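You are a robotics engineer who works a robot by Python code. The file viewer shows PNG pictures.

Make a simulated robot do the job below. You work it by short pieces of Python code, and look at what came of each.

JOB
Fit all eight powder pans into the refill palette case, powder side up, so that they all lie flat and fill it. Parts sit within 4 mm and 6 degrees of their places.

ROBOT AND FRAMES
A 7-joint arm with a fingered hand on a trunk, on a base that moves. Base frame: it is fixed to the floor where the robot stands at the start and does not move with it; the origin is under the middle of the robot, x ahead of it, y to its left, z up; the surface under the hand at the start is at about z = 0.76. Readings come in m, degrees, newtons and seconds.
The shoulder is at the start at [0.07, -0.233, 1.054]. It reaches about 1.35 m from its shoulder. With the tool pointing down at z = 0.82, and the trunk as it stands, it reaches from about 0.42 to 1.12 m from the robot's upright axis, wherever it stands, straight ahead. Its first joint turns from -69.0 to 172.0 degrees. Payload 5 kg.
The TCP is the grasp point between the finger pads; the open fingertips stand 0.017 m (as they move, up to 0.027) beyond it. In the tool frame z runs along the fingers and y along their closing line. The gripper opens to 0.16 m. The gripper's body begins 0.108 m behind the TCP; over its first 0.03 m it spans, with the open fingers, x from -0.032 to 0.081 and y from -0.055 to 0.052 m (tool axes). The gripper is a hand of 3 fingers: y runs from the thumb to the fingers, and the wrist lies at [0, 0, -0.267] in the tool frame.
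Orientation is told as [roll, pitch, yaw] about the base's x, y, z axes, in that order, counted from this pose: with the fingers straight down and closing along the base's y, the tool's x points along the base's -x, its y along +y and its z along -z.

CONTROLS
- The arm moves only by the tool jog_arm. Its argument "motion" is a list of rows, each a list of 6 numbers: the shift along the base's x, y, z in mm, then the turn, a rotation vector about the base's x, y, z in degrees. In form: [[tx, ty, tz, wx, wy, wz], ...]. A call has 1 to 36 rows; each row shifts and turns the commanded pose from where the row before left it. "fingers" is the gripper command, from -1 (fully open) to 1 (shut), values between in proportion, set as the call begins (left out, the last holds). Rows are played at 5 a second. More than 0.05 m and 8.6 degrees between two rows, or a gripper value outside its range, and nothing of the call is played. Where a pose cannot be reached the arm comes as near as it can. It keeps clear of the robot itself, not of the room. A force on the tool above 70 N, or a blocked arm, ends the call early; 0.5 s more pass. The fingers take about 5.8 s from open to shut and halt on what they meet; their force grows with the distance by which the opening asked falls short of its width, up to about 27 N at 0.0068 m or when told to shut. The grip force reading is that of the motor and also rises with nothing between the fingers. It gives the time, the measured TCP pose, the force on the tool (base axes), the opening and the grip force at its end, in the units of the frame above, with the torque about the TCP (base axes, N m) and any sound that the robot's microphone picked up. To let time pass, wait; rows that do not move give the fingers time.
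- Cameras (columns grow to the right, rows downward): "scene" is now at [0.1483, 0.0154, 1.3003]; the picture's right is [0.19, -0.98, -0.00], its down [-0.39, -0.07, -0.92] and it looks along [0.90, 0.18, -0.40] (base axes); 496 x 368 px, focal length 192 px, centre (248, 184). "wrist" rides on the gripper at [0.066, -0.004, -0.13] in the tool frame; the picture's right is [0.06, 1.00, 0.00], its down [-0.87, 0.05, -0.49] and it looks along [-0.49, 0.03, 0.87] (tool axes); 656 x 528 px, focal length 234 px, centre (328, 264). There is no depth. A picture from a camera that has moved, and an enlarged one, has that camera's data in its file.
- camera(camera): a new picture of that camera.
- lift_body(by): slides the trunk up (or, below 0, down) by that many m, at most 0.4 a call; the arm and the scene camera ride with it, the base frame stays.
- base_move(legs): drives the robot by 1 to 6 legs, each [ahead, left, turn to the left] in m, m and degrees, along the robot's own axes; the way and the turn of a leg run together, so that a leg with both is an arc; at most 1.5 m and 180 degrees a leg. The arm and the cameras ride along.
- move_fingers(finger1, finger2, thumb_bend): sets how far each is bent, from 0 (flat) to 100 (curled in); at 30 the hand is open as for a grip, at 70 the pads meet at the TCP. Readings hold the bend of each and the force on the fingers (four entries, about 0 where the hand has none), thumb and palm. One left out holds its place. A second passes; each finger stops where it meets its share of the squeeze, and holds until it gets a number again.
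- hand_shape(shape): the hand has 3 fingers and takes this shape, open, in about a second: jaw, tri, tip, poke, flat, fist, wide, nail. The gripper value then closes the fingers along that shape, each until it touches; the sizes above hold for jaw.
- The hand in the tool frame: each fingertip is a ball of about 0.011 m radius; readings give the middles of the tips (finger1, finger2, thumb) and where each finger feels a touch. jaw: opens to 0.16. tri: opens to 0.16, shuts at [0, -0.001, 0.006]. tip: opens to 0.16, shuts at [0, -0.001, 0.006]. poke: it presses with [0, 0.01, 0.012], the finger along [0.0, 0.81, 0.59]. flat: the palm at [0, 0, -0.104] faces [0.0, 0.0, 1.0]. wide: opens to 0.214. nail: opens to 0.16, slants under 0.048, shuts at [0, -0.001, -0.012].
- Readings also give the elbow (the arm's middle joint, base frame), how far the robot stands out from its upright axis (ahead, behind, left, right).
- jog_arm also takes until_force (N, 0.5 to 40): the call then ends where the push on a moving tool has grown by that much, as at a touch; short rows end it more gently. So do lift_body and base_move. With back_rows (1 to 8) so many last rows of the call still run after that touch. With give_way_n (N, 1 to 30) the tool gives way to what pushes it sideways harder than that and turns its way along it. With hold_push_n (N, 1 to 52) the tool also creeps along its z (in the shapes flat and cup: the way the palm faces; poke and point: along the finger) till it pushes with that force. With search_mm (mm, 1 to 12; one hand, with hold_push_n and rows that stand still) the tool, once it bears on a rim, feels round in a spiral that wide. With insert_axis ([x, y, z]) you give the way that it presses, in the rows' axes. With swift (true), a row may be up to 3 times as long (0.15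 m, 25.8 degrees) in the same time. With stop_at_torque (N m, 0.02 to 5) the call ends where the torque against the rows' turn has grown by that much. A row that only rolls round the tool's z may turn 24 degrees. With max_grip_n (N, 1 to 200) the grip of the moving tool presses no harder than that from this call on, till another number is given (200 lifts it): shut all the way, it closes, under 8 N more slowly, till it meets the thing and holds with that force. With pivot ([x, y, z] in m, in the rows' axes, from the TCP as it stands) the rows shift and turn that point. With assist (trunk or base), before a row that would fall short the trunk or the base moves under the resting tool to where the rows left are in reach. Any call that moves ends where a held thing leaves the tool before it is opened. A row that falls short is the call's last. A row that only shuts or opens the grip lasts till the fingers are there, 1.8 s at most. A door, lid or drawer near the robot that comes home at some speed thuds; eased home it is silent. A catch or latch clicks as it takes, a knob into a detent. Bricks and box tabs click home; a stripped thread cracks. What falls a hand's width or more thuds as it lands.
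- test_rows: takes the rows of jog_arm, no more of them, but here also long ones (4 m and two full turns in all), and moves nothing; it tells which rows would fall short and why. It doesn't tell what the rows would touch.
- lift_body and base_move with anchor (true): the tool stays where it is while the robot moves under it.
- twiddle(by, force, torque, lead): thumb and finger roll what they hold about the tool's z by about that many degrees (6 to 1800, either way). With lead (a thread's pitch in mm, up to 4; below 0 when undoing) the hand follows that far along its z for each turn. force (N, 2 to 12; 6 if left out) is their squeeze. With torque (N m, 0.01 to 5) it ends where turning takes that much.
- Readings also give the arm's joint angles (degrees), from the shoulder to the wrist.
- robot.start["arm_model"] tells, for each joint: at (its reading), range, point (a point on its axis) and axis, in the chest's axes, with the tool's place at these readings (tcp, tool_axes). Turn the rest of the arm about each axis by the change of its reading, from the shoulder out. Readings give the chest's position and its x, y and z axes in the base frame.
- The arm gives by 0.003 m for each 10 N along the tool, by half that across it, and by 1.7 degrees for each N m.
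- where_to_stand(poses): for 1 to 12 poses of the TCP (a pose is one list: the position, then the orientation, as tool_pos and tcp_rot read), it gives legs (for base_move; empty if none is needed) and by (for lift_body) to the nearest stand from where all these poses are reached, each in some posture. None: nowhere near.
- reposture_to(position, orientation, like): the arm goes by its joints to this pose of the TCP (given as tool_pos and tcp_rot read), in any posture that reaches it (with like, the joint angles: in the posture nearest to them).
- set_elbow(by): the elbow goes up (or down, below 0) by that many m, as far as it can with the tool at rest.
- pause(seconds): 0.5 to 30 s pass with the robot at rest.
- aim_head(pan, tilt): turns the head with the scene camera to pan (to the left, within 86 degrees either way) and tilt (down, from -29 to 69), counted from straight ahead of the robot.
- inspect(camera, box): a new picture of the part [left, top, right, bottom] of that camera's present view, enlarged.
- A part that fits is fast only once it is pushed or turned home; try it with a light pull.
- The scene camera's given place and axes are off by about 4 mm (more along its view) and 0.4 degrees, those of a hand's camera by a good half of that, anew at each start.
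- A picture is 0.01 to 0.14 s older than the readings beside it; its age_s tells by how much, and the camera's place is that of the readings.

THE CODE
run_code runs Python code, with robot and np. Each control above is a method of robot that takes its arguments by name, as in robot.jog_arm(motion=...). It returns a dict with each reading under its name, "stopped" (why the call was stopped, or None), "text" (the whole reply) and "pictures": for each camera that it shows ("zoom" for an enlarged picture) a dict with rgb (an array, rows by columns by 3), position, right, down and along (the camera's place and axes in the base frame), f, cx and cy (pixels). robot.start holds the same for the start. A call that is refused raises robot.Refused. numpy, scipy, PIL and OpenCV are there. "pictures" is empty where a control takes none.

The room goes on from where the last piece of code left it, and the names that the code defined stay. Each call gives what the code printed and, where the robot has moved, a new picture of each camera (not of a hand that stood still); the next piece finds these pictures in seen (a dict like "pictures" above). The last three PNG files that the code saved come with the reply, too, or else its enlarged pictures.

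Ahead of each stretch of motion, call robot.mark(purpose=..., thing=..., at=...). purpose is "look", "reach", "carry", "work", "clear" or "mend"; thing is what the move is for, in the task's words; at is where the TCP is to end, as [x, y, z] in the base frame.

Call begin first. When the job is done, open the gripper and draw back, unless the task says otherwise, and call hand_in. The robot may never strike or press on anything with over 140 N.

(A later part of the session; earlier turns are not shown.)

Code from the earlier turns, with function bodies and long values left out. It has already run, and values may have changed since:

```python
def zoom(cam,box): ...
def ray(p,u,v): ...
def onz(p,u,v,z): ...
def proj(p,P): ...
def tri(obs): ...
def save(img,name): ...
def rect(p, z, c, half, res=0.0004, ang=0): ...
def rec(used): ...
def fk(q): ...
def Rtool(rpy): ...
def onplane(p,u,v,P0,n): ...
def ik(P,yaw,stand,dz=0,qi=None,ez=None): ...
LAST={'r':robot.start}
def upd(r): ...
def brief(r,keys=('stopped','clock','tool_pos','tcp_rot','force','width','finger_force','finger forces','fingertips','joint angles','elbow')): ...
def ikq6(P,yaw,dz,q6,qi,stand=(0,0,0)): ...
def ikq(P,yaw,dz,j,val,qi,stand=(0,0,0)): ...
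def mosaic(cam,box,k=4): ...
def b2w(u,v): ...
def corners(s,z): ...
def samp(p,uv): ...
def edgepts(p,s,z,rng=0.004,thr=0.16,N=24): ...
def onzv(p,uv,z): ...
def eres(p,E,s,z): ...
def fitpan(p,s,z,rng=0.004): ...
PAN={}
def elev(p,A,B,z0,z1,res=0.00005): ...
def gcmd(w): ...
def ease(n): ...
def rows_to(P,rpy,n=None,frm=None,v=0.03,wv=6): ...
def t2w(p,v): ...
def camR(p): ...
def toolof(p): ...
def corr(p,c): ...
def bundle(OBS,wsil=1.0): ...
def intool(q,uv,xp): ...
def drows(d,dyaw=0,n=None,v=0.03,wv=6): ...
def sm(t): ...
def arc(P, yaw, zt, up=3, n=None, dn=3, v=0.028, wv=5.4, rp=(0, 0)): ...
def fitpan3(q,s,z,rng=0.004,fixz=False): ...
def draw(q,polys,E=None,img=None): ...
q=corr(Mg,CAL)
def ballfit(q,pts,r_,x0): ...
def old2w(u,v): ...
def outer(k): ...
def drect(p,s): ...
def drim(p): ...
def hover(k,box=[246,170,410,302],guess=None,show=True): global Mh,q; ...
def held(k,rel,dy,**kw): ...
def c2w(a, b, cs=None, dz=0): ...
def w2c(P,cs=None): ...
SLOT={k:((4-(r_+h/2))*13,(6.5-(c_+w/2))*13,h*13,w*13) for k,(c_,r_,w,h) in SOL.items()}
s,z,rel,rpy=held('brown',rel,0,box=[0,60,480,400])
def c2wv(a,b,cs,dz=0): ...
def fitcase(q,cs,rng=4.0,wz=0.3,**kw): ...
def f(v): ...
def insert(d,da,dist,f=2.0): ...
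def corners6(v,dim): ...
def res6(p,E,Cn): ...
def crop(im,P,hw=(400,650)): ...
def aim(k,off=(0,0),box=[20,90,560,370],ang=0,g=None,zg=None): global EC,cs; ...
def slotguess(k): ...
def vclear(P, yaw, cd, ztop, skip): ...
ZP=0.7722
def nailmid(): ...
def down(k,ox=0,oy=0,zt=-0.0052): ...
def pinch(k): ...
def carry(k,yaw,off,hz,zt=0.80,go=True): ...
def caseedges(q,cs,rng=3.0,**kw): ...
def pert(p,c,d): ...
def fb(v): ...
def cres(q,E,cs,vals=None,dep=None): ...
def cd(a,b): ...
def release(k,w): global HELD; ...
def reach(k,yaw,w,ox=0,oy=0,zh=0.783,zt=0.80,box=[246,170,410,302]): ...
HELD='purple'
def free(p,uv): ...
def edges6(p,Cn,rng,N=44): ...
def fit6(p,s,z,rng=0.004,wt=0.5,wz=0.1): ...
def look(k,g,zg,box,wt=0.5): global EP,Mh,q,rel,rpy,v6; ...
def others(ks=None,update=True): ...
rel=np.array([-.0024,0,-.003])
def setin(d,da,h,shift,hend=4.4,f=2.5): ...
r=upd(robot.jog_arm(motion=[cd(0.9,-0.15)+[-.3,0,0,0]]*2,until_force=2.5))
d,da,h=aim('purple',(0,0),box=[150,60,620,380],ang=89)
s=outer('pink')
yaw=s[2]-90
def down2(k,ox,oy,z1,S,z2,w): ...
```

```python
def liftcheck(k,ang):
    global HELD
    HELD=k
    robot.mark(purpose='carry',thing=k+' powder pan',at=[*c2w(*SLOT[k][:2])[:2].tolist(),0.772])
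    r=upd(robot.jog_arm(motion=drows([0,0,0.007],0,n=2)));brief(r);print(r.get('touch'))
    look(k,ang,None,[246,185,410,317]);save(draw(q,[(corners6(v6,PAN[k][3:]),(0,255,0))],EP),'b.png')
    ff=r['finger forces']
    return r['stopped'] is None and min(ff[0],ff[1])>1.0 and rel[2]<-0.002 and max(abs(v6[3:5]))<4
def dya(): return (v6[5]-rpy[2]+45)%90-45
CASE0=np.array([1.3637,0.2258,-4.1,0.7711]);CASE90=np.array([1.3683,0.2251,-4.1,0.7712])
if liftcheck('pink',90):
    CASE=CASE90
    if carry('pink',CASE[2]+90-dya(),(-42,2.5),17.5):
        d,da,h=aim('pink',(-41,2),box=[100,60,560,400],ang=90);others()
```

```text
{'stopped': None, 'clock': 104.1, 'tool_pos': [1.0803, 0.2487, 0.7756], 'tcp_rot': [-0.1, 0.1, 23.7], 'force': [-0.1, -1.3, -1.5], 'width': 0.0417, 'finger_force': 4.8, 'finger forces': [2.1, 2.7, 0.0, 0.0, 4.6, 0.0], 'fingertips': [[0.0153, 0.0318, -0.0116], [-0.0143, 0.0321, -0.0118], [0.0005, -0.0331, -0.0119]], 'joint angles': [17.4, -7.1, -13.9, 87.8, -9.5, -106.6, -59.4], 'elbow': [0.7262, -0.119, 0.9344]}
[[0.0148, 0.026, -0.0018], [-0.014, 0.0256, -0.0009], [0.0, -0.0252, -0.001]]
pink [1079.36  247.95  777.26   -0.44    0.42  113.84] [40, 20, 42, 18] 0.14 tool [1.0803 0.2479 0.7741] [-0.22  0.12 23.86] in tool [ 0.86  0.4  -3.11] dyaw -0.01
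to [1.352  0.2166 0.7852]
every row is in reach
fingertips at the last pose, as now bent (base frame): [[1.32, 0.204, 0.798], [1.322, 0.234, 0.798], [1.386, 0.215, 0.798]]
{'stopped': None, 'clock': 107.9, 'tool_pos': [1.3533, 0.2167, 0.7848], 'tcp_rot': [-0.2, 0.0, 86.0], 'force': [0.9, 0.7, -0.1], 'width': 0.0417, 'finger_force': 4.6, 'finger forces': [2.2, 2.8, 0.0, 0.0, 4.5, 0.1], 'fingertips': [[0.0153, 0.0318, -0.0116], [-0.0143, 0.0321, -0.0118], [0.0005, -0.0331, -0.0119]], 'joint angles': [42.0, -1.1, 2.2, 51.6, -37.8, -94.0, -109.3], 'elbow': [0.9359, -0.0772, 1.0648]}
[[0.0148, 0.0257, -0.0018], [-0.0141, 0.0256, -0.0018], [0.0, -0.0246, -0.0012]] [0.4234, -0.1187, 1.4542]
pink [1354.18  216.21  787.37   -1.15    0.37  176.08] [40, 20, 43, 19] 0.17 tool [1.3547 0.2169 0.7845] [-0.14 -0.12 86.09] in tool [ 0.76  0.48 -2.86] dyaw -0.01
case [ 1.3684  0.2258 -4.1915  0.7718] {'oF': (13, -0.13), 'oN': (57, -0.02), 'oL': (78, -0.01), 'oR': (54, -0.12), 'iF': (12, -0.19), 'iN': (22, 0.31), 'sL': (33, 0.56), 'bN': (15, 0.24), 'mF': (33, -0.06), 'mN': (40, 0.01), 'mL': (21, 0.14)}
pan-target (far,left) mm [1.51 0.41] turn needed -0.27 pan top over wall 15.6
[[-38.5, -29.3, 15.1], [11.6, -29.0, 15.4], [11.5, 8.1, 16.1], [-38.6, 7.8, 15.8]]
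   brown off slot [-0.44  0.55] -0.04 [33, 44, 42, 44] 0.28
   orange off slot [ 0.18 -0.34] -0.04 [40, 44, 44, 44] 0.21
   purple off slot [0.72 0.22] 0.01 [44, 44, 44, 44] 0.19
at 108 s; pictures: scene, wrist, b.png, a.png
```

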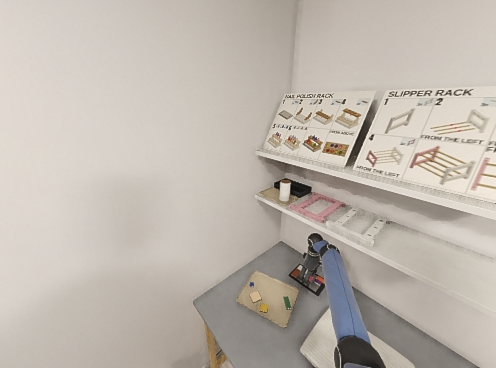

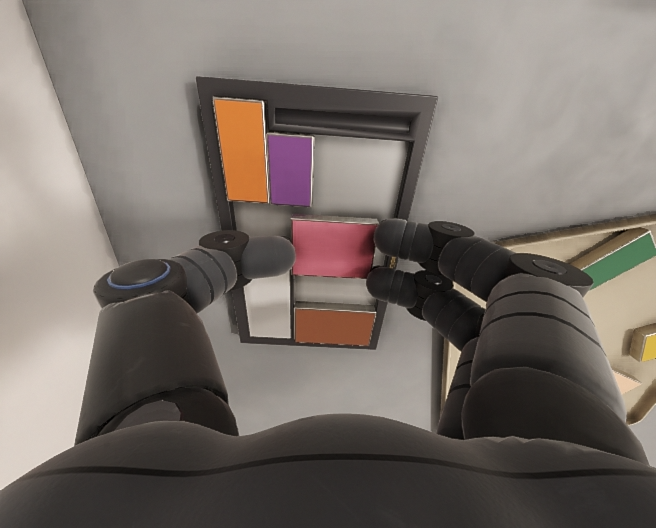

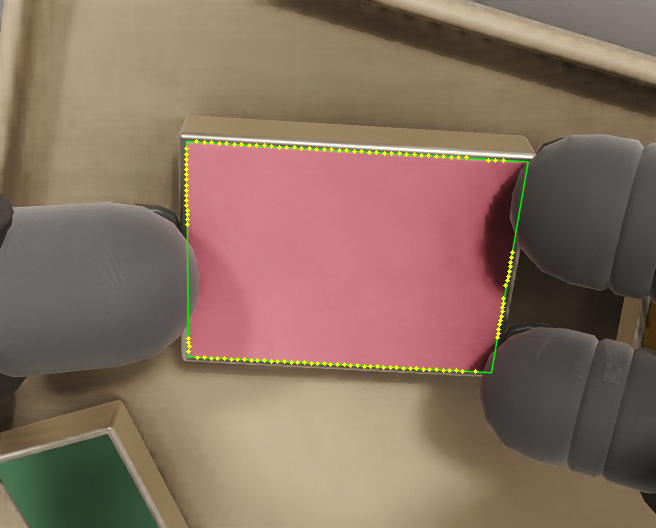

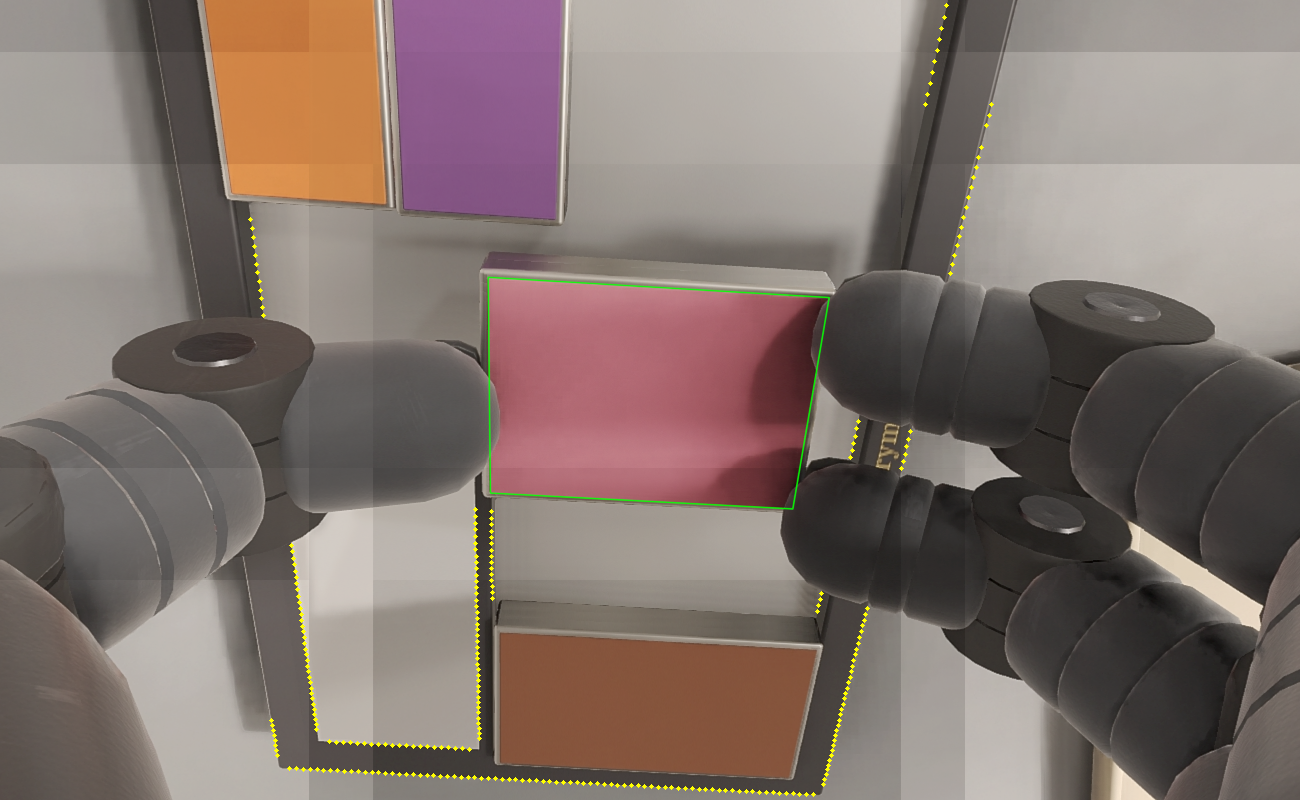

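```python
r=setin(np.array(cd(-0.5,-0.6))/1000,da,h,(0,-2.3),hend=4.8)
d,da,h=aim('pink',(0,0),box=[100,60,560,400],ang=90);others()
```

```text
{'stopped': None, 'clock': 110.0, 'tool_pos': [1.3527, 0.2139, 0.7753], 'tcp_rot': [-0.2, 0.0, 86.0], 'force': [0.5, 0.9, -0.7], 'width': 0.0417, 'finger_force': 4.9, 'finger forces': [2.8, 2.6, 0.1, 0.1, 5.1, 0.0], 'fingertips': [[0.0152, 0.0322, -0.011], [-0.0154, 0.0318, -0.011], [-0.0001, -0.033, -0.0129]], 'joint angles': [41.7, -0.7, 1.7, 51.0, -37.7, -92.8, -109.2], 'elbow': [0.9383, -0.0828, 1.0602]}
[[0.0136, 0.0274, -0.0015], [-0.0136, 0.0262, -0.0013], [0.0002, -0.0253, -0.0028]]
pink [1353.18  212.33  776.77   -0.44    2.02  176.17] [40, 23, 40, 14] 0.15 tool [1.3545 0.2129 0.774 ] [-0.08 -0.05 86.07] in tool [ 0.66  1.28 -2.82] dyaw 0.1
case [ 1.3686  0.2246 -4.1942  0.7709] {'oF': (14, -0.14), 'oN': (62, -0.05), 'oL': (78, -0.01), 'oR': (53, -0.11), 'iF': (7, -0.14), 'iN': (27, 0.25), 'sL': (33, 0.59), 'bN': (21, 0.29), 'mF': (38, -0.08), 'mN': (47, 0.01), 'mL': (21, 0.11)}
pan-target (far,left) mm [-40.52  -0.33] turn needed -0.37 pan top over wall 5.82
[[-39.4, -32.0, 4.8], [10.6, -31.7, 6.6], [10.4, 5.4, 6.8], [-39.7, 5.1, 5.1]]
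   brown off slot [-0.47  0.58] -0.04 [30, 44, 43, 43] 0.25
   orange off slot [ 0.22 -0.29] 0.01 [44, 44, 44, 44] 0.03
   purple off slot [0.77 0.18] 0.12 [44, 44, 44, 44] 0.21
at 110 s; pictures: scene, wrist, a.png
```

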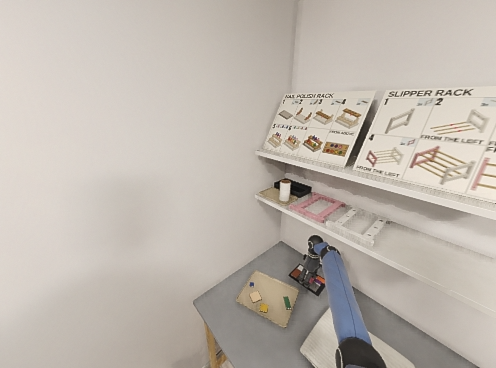

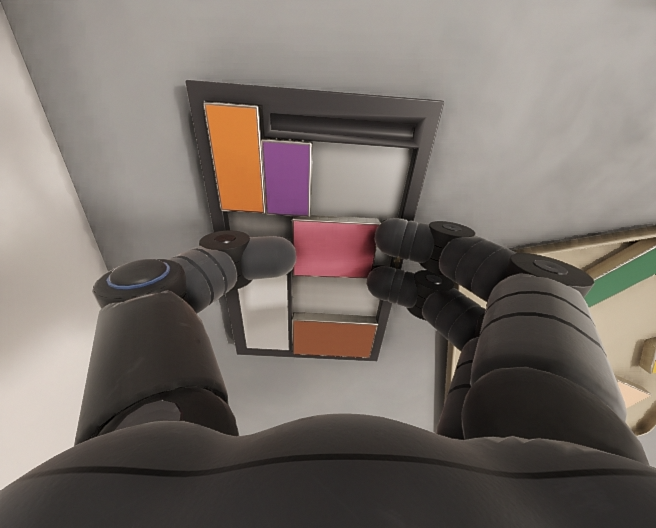

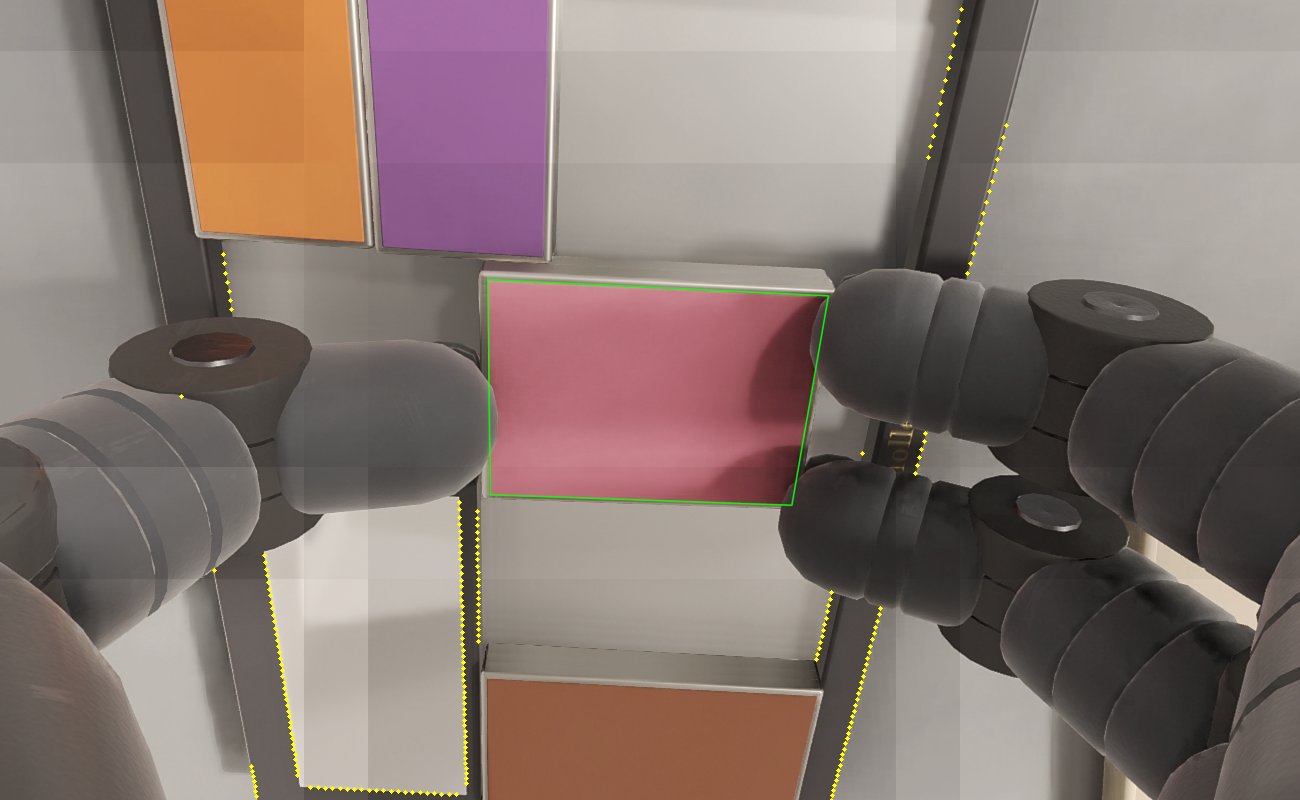

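```python
rows=[cd(1.0,-0.3)+[-.4,0,0,-0.3],cd(1.5,-0.1)+[-.3,0,0,0],cd(1.5,0)+[0]*4,cd(2.5,0)+[0]*4]+[cd(4.2,0)+[0]*4]*7+[cd(2.6,0)+[-.3,0,0,0],cd(1.4,0)+[-.4,0,0,0],cd(1.0,0)+[-.4,0,0,0]]
print(np.sum(rows,0))
r=upd(robot.jog_arm(motion=rows,until_force=2.5));brief(r);print(r.get('touch'))
d,da,h=aim('pink',(0,0),box=[150,60,620,400],ang=90);others()
```

```text
[40.7612 -3.3903 -1.8     0.      0.     -0.3   ]
{'stopped': None, 'clock': 113.3, 'tool_pos': [1.393, 0.212, 0.7732], 'tcp_rot': [0.1, -0.2, 85.4], 'force': [-1.1, -0.2, 0.1], 'width': 0.0417, 'finger_force': 4.7, 'finger forces': [2.8, 3.2, 0.1, 0.0, 4.8, 0.1], 'fingertips': [[0.0145, 0.0312, -0.0117], [-0.0154, 0.0318, -0.011], [-0.0001, -0.033, -0.0129]], 'joint angles': [47.0, 1.4, -0.6, 41.3, -35.6, -87.6, -110.6], 'elbow': [0.9781, -0.0793, 1.1003]}
[[0.0135, 0.0261, -0.001], [-0.0139, 0.0263, -0.0004], [0.0, -0.0258, -0.0018]]
pink [1393.7   210.7   773.93    0.01    1.42  175.68] [40, 21, 41, 15] 0.17 tool [1.3946 0.2113 0.7711] [-0.13 -0.15 85.62] in tool [ 0.65  0.88 -2.87] dyaw 0.06
case [ 1.3688  0.226  -3.9731  0.7697] {'oF': (10, 0.23), 'oN': (38, -0.04), 'oL': (78, -0.04), 'oR': (32, -0.65), 'iN': (27, 0.12), 'sL': (30, 0.17), 'bN': (21, -0.37), 'mF': (47, -0.0), 'mN': (47, 0.02), 'mL': (21, 0.13), 'mR': (6, -0.01)}
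pan-target (far,left) mm [-0.09 -0.57] turn needed 0.35 pan top over wall 4.2
[[0.8, -32.0, 3.6], [50.8, -32.3, 4.8], [51.1, 4.8, 4.8], [1.0, 5.1, 3.6]]
   brown off slot [-0.48  0.1 ] -0.17 [31, 43, 44, 43] 0.26
   orange off slot [ 0.04 -0.82] -0.02 [44, 44, 44, 44] 0.2
   purple off slot [ 0.62 -0.79] 0.02 [44, 44, 44, 44] 0.29
at 113 s; pictures: scene, wrist, a.png
```

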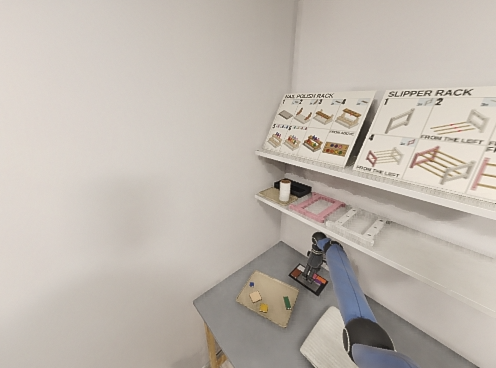

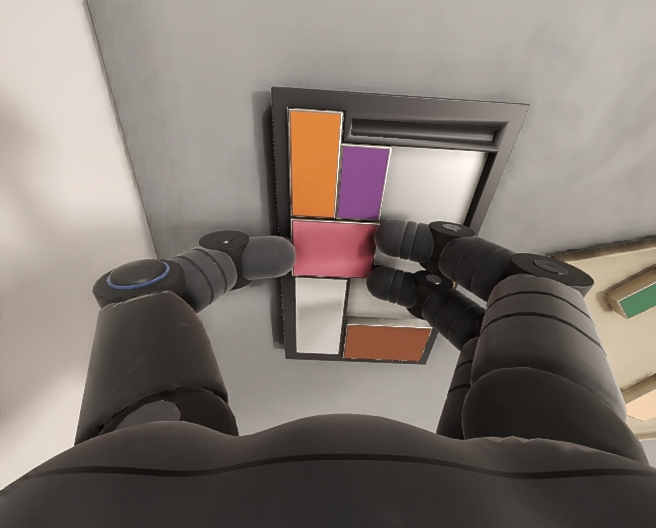

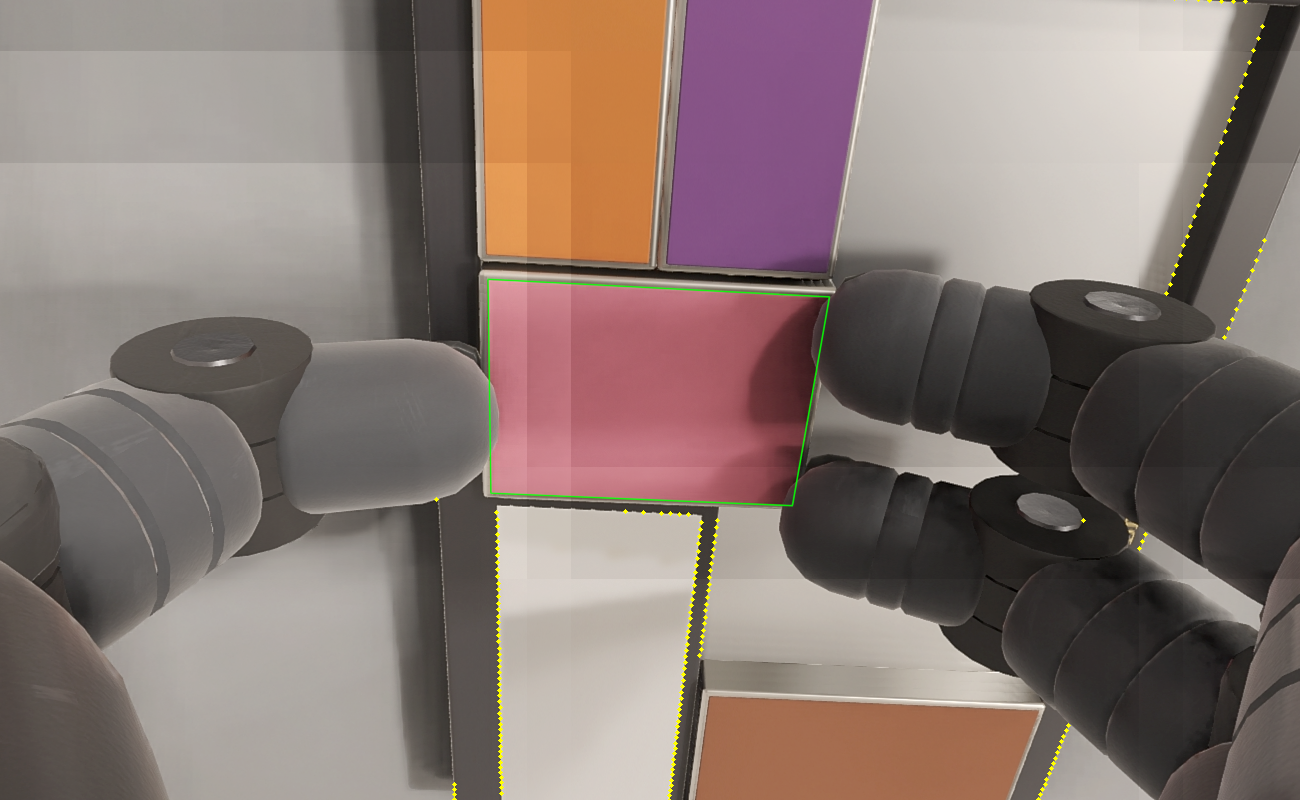

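```python
ZP=0.7717
if release('pink',0.0485) and reach('beige',PAN['beige'][2],0.0505):
    save(draw(q,[(corners6(v6,PAN['beige'][3:]),(0,255,0))],EP),'b.png')
    if np.hypot(*rel[:2])<0.005 and 0.008<rel[2]<0.015 and LAST['r']['width']>0.0475 and down('beige',zt=-0.0048): pinch('beige')
```

```text
{'stopped': None, 'clock': 114.3, 'tool_pos': [1.3933, 0.2118, 0.7731], 'tcp_rot': [0.1, -0.1, 85.4], 'force': [-0.5, -0.8, 0.6], 'width': 0.0485, 'finger_force': 0.1, 'finger forces': [0.0, 0.1, 0.0, 0.0, 0.0, 0.0], 'fingertips': [[0.0152, 0.0346, -0.011], [-0.0148, 0.0348, -0.0114], [-0.0001, -0.0363, -0.0127]], 'joint angles': [47.0, 1.4, -0.7, 41.4, -35.6, -87.6, -110.6], 'elbow': [0.9781, -0.0807, 1.0998]}
{'stopped': None, 'clock': 118.7, 'tool_pos': [1.0805, 0.3826, 0.7843], 'tcp_rot': [0.1, -0.1, 63.7], 'force': [-0.6, 1.2, 0.4], 'width': 0.05, 'finger_force': 0.0, 'finger forces': [0.0, 0.0, 0.0, 0.0, 0.0, 0.0], 'fingertips': [[0.0157, 0.0365, -0.0101], [-0.0155, 0.036, -0.0095], [0.0004, -0.0362, -0.0108]], 'joint angles': [27.6, -11.1, -23.6, 72.4, 8.2, -101.8, -105.9], 'elbow': [0.7767, -0.039, 0.9844]}
beige [1082.56  380.84  773.14   -0.05   -0.2    63.55] [28, 44, 28, 30] 0.18 tool [1.0819 0.3802 0.785 ] [-0.02 -0.   63.76] in tool [-0.86 -0.27 11.86] dyaw -0.21
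down [ 0.0013  0.0005 -0.0171] -0.21336716431895297
{'stopped': None, 'clock': 119.9, 'tool_pos': [1.0809, 0.3831, 0.7657], 'tcp_rot': [0.0, 0.0, 63.7], 'force': [0.0, 0.3, -0.1], 'width': 0.05, 'finger_force': 0.1, 'finger forces': [0.1, 0.1, 0.1, 0.1, 0.0, 0.0], 'fingertips': [[0.0157, 0.0365, -0.0101], [-0.0155, 0.036, -0.0095], [0.0004, -0.0362, -0.0108]], 'joint angles': [27.5, -11.2, -23.2, 70.4, 7.7, -99.8, -105.8], 'elbow': [0.7758, -0.0377, 0.9845]}
None
beige [1082.17  381.9   772.44    0.04   -0.29   63.48] [30, 44, 41, 37] 0.15 tool [1.0828 0.3819 0.766 ] [ 0.11  0.02 63.7 ] in tool [ 0.33  0.59 -6.46] dyaw -0.21
at 120 s; pictures: scene, wrist, b.png, a.png
```

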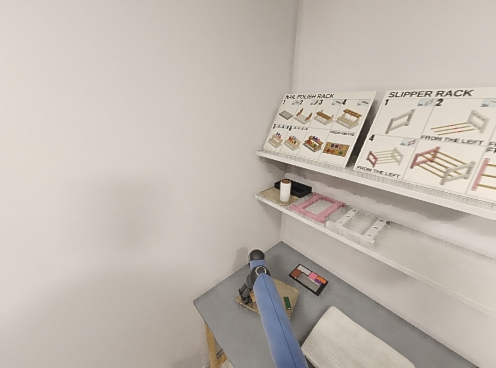

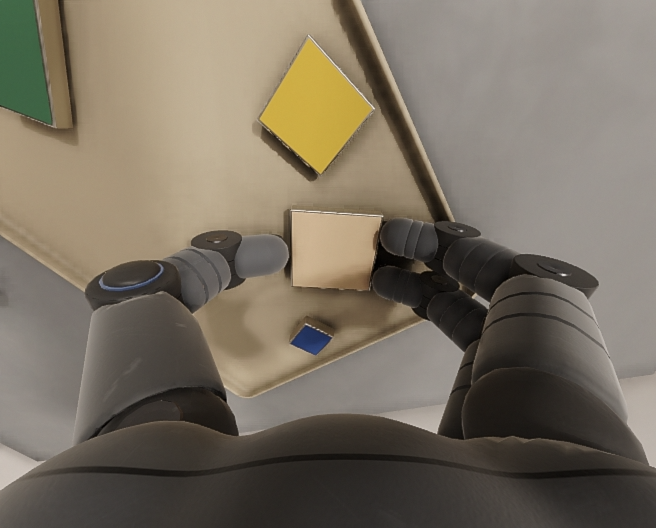

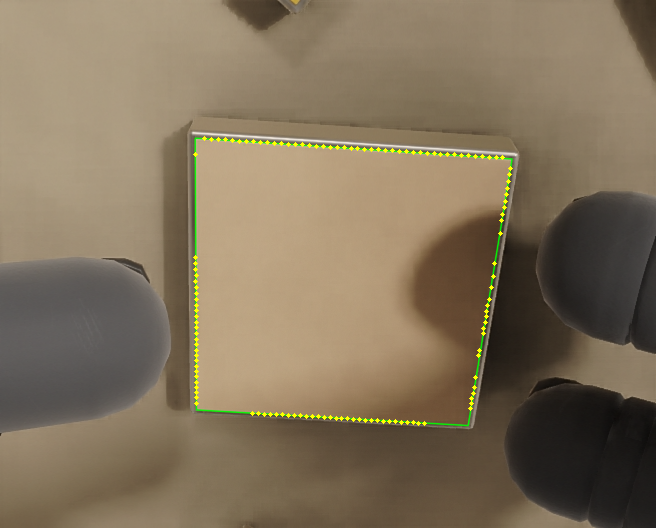

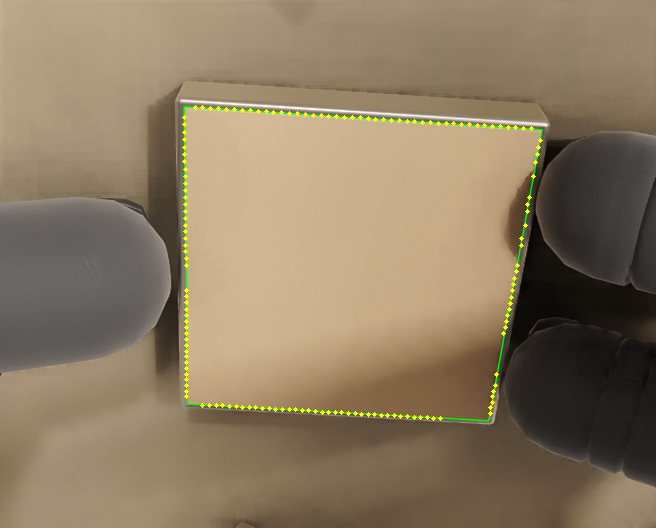

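```python
r=upd(robot.jog_arm(motion=[[0,0,1.7,0,0,0]]+[[0]*6]*4,fingers=1,max_grip_n=5));brief(r);print(r.get('touch'),r.get('mean force'))
rel[2]=-0.0045
look('beige',0,None,[246,185,410,317],wt=5);save(draw(q,[(corners6(v6,PAN['beige'][3:]),(0,255,0))],EP),'c.png')
if r['finger_force']>4 and liftcheck('beige',0):
    CASE=CASE0
    if carry('beige',CASE[2]-dya(),(-0.3,2.5),16.5):
        d,da,h=aim('beige',(0,2),box=[150,60,620,380],ang=0);others()
```

```text
{'stopped': None, 'clock': 121.2, 'tool_pos': [1.0812, 0.3834, 0.7692], 'tcp_rot': [0.0, -0.1, 63.7], 'force': [-0.2, 0.3, 1.3], 'width': 0.0422, 'finger_force': 5.5, 'finger forces': [2.3, 2.9, 0.0, 0.0, 4.6, 0.0], 'fingertips': [[0.0148, 0.0323, -0.0114], [-0.0142, 0.0322, -0.0116], [0.0001, -0.034, -0.0129]], 'joint angles': [27.5, -11.2, -23.2, 70.8, 7.7, -100.1, -105.7], 'elbow': [0.7758, -0.0377, 0.9845]}
[[0.016, 0.0265, -0.0018], [-0.015, 0.0267, -0.0011], [0.0001, -0.0259, -0.002]] [0.11, 0.39, 1.22]
beige [1082.28  380.82  772.11   -0.15   -0.25   63.8 ] [14, 44, 28, 34] 0.15 tool [1.0824 0.381  0.7684] [ 0.13 -0.01 63.77] in tool [ 0.19  0.07 -3.7 ] dyaw 0.03
{'stopped': None, 'clock': 121.9, 'tool_pos': [1.0815, 0.3832, 0.7754], 'tcp_rot': [0.0, -0.1, 63.7], 'force': [0.5, 0.4, -0.1], 'width': 0.0416, 'finger_force': 4.9, 'finger forces': [2.2, 2.4, 0.0, 0.1, 4.4, 0.0], 'fingertips': [[0.0148, 0.0323, -0.0114], [-0.0142, 0.0322, -0.0116], [0.0005, -0.0328, -0.0123]], 'joint angles': [27.6, -11.2, -23.4, 71.4, 7.6, -100.7, -105.6], 'elbow': [0.7776, -0.0385, 0.9854]}
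[[0.015, 0.026, -0.0028], [-0.0151, 0.0264, -0.0031], [-0.0005, -0.0251, -0.0021]]
beige [1082.02  381.42  778.55   -0.31   -0.34   63.73] [16, 44, 25, 39] 0.19 tool [1.0823 0.3814 0.7754] [ 0.04 -0.08 63.72] in tool [ 0.11  0.3  -3.16] dyaw 0.01
to [1.3345 0.1845 0.7841]
every row is in reach
fingertips at the last pose, as now bent (base frame): [[1.322, 0.219, 0.797], [1.352, 0.216, 0.797], [1.332, 0.153, 0.798]]
{'stopped': None, 'clock': 126.0, 'tool_pos': [1.3358, 0.1863, 0.7848], 'tcp_rot': [-0.2, -0.1, -4.2], 'force': [-0.7, 0.0, -0.4], 'width': 0.0416, 'finger_force': 5.1, 'finger forces': [1.6, 2.8, 0.0, 0.0, 4.4, 0.0], 'fingertips': [[0.0149, 0.0312, -0.0106], [-0.0145, 0.0312, -0.0112], [0.0005, -0.0328, -0.0123]], 'joint angles': [36.9, -1.2, -9.1, 60.5, 31.0, -97.9, -78.6], 'elbow': [0.8983, -0.0898, 1.0303]}
[[0.015, 0.0263, -0.0011], [-0.0155, 0.0255, -0.0011], [-0.0005, -0.0242, -0.002]] [0.423, -0.1188, 1.4534]
beige [1334.23  185.81  787.8    -1.59   -0.74   -4.01] [14, 43, 23, 42] 0.2 tool [1.3343 0.185  0.7849] [-0.24 -0.23 -4.2 ] in tool [ 0.09  0.78 -2.95] dyaw 0.19
case [ 1.3653  0.226  -4.065   0.7721] {'oF': (102, -0.05), 'oL': (21, 0.05), 'oR': (56, -0.06), 'iN': (37, 0.1), 'mF': (29, 0.05), 'mR': (18, 0.15)}
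pan-target (far,left) mm [-2.12  1.2 ] turn needed -0.06 pan top over wall 15.72
[[-3.1, -17.2, 15.3], [-53.2, -17.3, 14.7], [-53.2, -67.4, 16.1], [-3.1, -67.3, 16.7]]
   brown off slot [-0.48  0.1 ] -0.17 [0, 0, 0, 0] 0.0
   orange off slot [ 0.08 -0.36] 0.02 [41, 44, 44, 44] 0.15
   purple off slot [ 0.96 -0.37] -0.09 [0, 35, 40, 35] 0.31
   pink off slot [ 0.03 -0.5 ] -0.24 [11, 44, 29, 0] 0.14
at 126 s; pictures: scene, wrist, c.png, b.png, a.png
```

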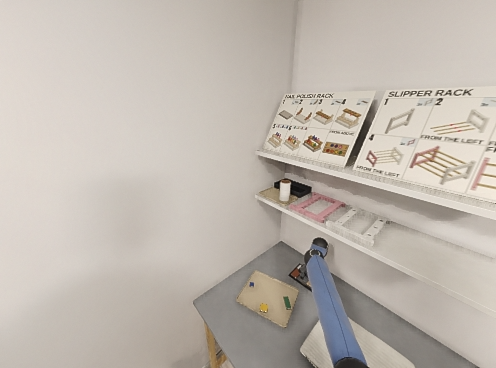

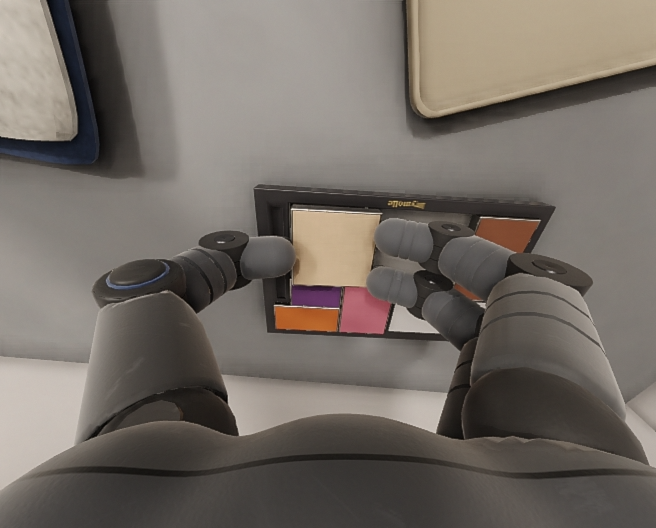

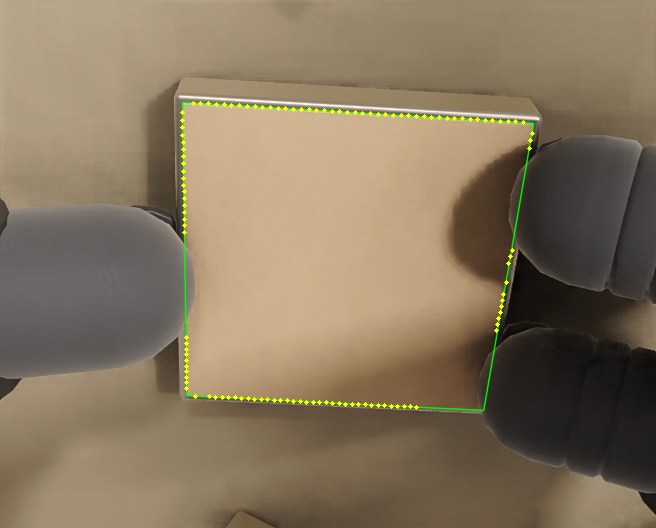

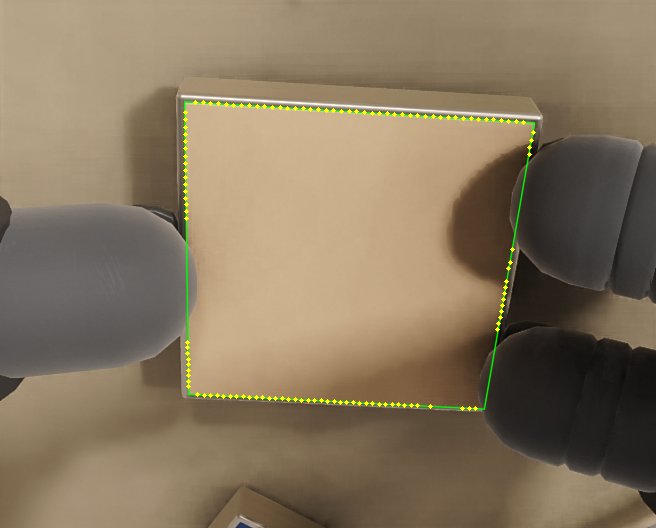

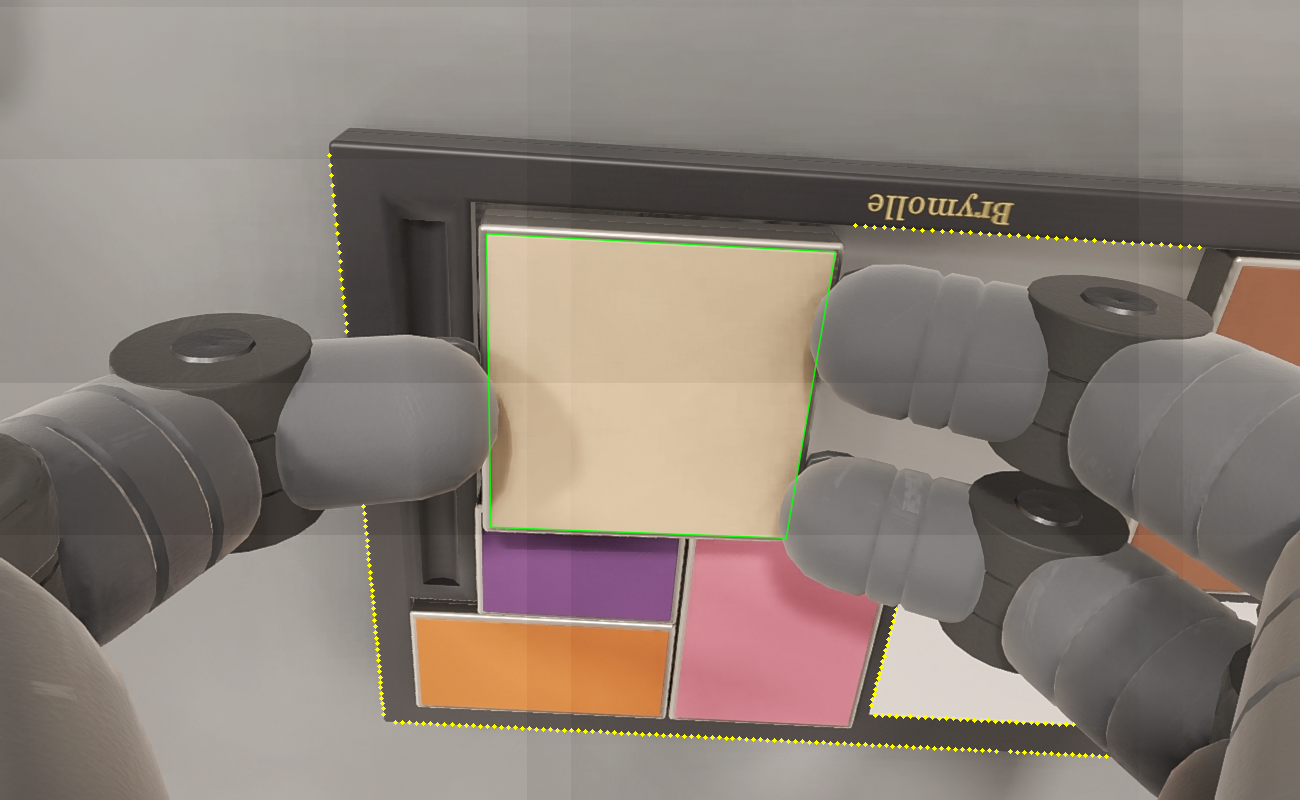

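```python
rows=[cd(0.5,-0.3)+[-1.5,0,0,0],cd(0.5,-0.3)+[-1.8,0,0,0],cd(0.6,-0.2)+[-1.2,0,0,0],cd(1.2,0)+[-.2,0,0,0]]
r=upd(robot.jog_arm(motion=rows,until_force=2.5));brief(r);print(r.get('touch'))
d,da,h=aim('beige',(0,0),box=[150,60,620,380],ang=0);others(['pink','purple'])
```

```text
{'stopped': None, 'clock': 127.0, 'tool_pos': [1.3368, 0.1848, 0.7803], 'tcp_rot': [-0.2, -0.1, -4.2], 'force': [-0.2, -0.1, -0.3], 'width': 0.0416, 'finger_force': 5.4, 'finger forces': [1.7, 3.0, 0.0, 0.0, 4.3, 0.0], 'fingertips': [[0.0149, 0.0312, -0.0106], [-0.0145, 0.0312, -0.0112], [0.0005, -0.0328, -0.0123]], 'joint angles': [37.0, -1.4, -8.6, 59.7, 30.7, -97.3, -78.7], 'elbow': [0.9029, -0.0879, 1.0319]}
[[0.0148, 0.0256, -0.0005], [-0.0154, 0.0257, -0.0007], [-0.0006, -0.0244, -0.002]]
beige [1336.16  184.87  782.55   -1.6    -0.63   -3.97] [14, 44, 23, 42] 0.19 tool [1.3362 0.1841 0.7796] [-0.21 -0.16 -4.12] in tool [ 0.09  0.77 -2.99] dyaw 0.15
case [ 1.3651  0.2259 -3.9937  0.7715] {'oF': (101, -0.04), 'oL': (21, 0.01), 'oR': (56, -0.05), 'iN': (39, 0.06), 'mF': (28, 0.07), 'mR': (18, 0.15)}
pan-target (far,left) mm [-0.04  2.56] turn needed -0.03 pan top over wall 11.02
[[-1.0, -17.9, 10.6], [-51.1, -17.9, 10.0], [-51.1, -68.0, 11.4], [-1.0, -68.0, 12.0]]
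   pink off slot [ 0.05 -0.54] -0.05 [21, 44, 31, 0] 0.12
   purple off slot [ 0.95 -0.39] -0.17 [0, 33, 35, 40] 0.3
at 127 s; pictures: scene, wrist, a.png
```

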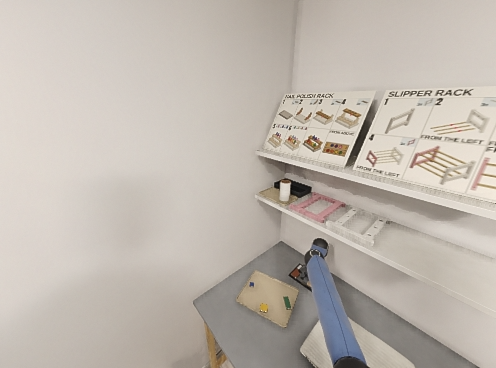

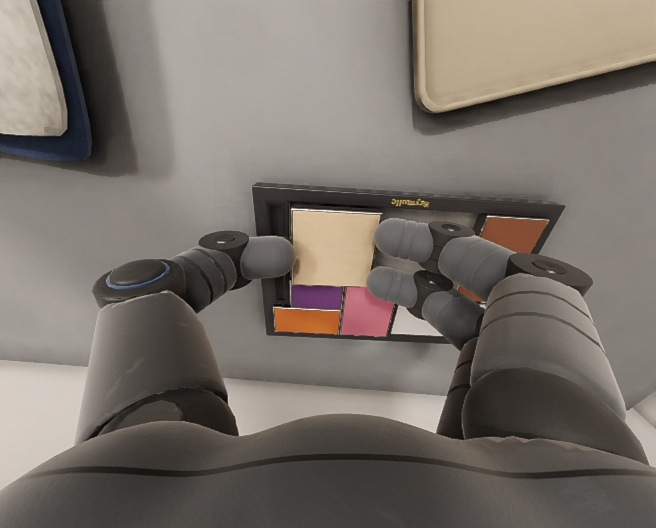

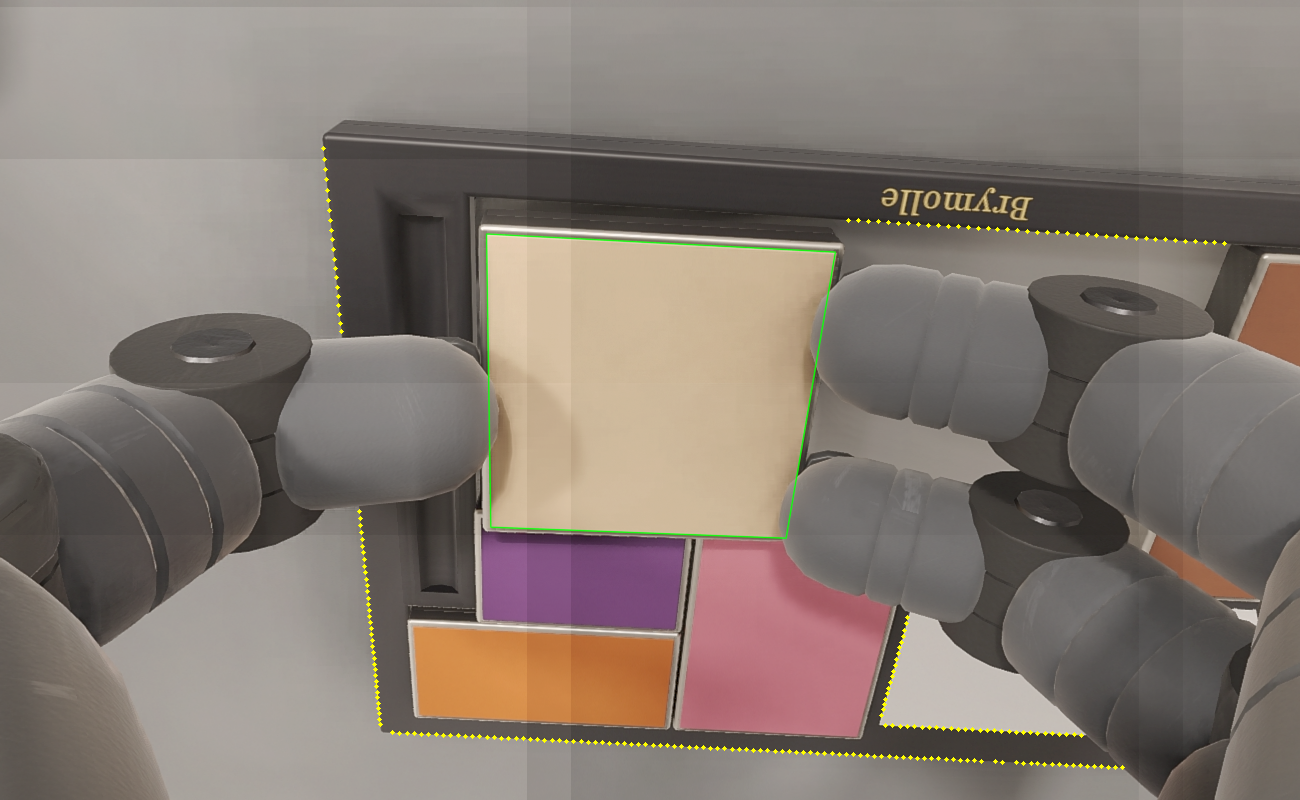

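```python
rows=[cd(0.4,0)+[-.5,0,0,0],[0,0,-1.2,0,0,0],[0,0,-1.2,0,0,0],cd(0,-.4)+[-1.2,0,0,0],cd(-.3,-1)+[-1,0,0,0],cd(-.3,-1)+[-.8,0,0,0],cd(-.3,-1)+[-.6,0,0,0]]
r=upd(robot.jog_arm(motion=rows,until_force=2.5));brief(r);print(r.get('touch'))
d,da,h=aim('beige',(0,0),box=[150,60,620,380],ang=0);others(['pink','purple'])
s=outer('green');yaw=s[2]
for ox in (-0.006,-0.009,-0.012):
    print(ox,vclear(s[:2]+Rtool([0,0,yaw])[:2,0]*ox,yaw,(22.5,-23.5),-5.0,('orange','brown','purple','pink','beige','green')))
s=outer('yellow');yaw=s[2]-90
print(vclear(s[:2],yaw,(29,-30.5),-5.0,('orange','brown','purple','pink','beige','green','yellow')))
```

```text
{'stopped': None, 'clock': 128.9, 'tool_pos': [1.3357, 0.1832, 0.7739], 'tcp_rot': [-0.2, -0.1, -4.2], 'force': [0.5, 2.7, -0.6], 'width': 0.0416, 'finger_force': 4.9, 'finger forces': [2.3, 3.2, 0.0, 0.0, 3.9, 0.0], 'fingertips': [[0.0149, 0.0312, -0.0106], [-0.0145, 0.0312, -0.0112], [0.0005, -0.0328, -0.0123]], 'joint angles': [36.6, -1.4, -8.2, 59.7, 30.5, -96.7, -78.8], 'elbow': [0.9009, -0.0872, 1.0277]}
[[0.0152, 0.0267, -0.0013], [-0.0156, 0.0264, -0.0009], [-0.0002, -0.0248, -0.0021]]
beige [1335.13  182.08  776.18   -1.6    -1.03   -3.67] [13, 43, 25, 42] 0.21 tool [1.3351 0.1811 0.7734] [-0.16 -0.18 -4.06] in tool [ 0.01  1.   -2.78] dyaw 0.39
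case [ 1.3646  0.2257 -3.9974  0.7716] {'oF': (101, -0.06), 'oL': (20, 0.04), 'oR': (57, -0.06), 'iN': (39, 0.09), 'mF': (29, 0.07), 'mR': (21, 0.15)}
pan-target (far,left) mm [-0.38 -0.06] turn needed -0.33 pan top over wall 4.57
[[-1.5, -20.4, 4.3], [-51.6, -20.7, 3.4], [-51.3, -70.7, 4.8], [-1.2, -70.5, 5.7]]
   pink off slot [ 0.01 -0.46] -0.01 [29, 44, 34, 10] 0.16
   purple off slot [ 0.77 -0.34] -0.05 [44, 44, 42, 38] 0.35
-0.006 ['99.0', '99.0', '-0.5rim']
-0.009 ['99.0', '99.0', '0.1rim']
-0.012 ['99.0', '99.0', '0.7rim']
['2.7rim', '99.0', '99.0']
at 129 s; pictures: scene, wrist, a.png
```

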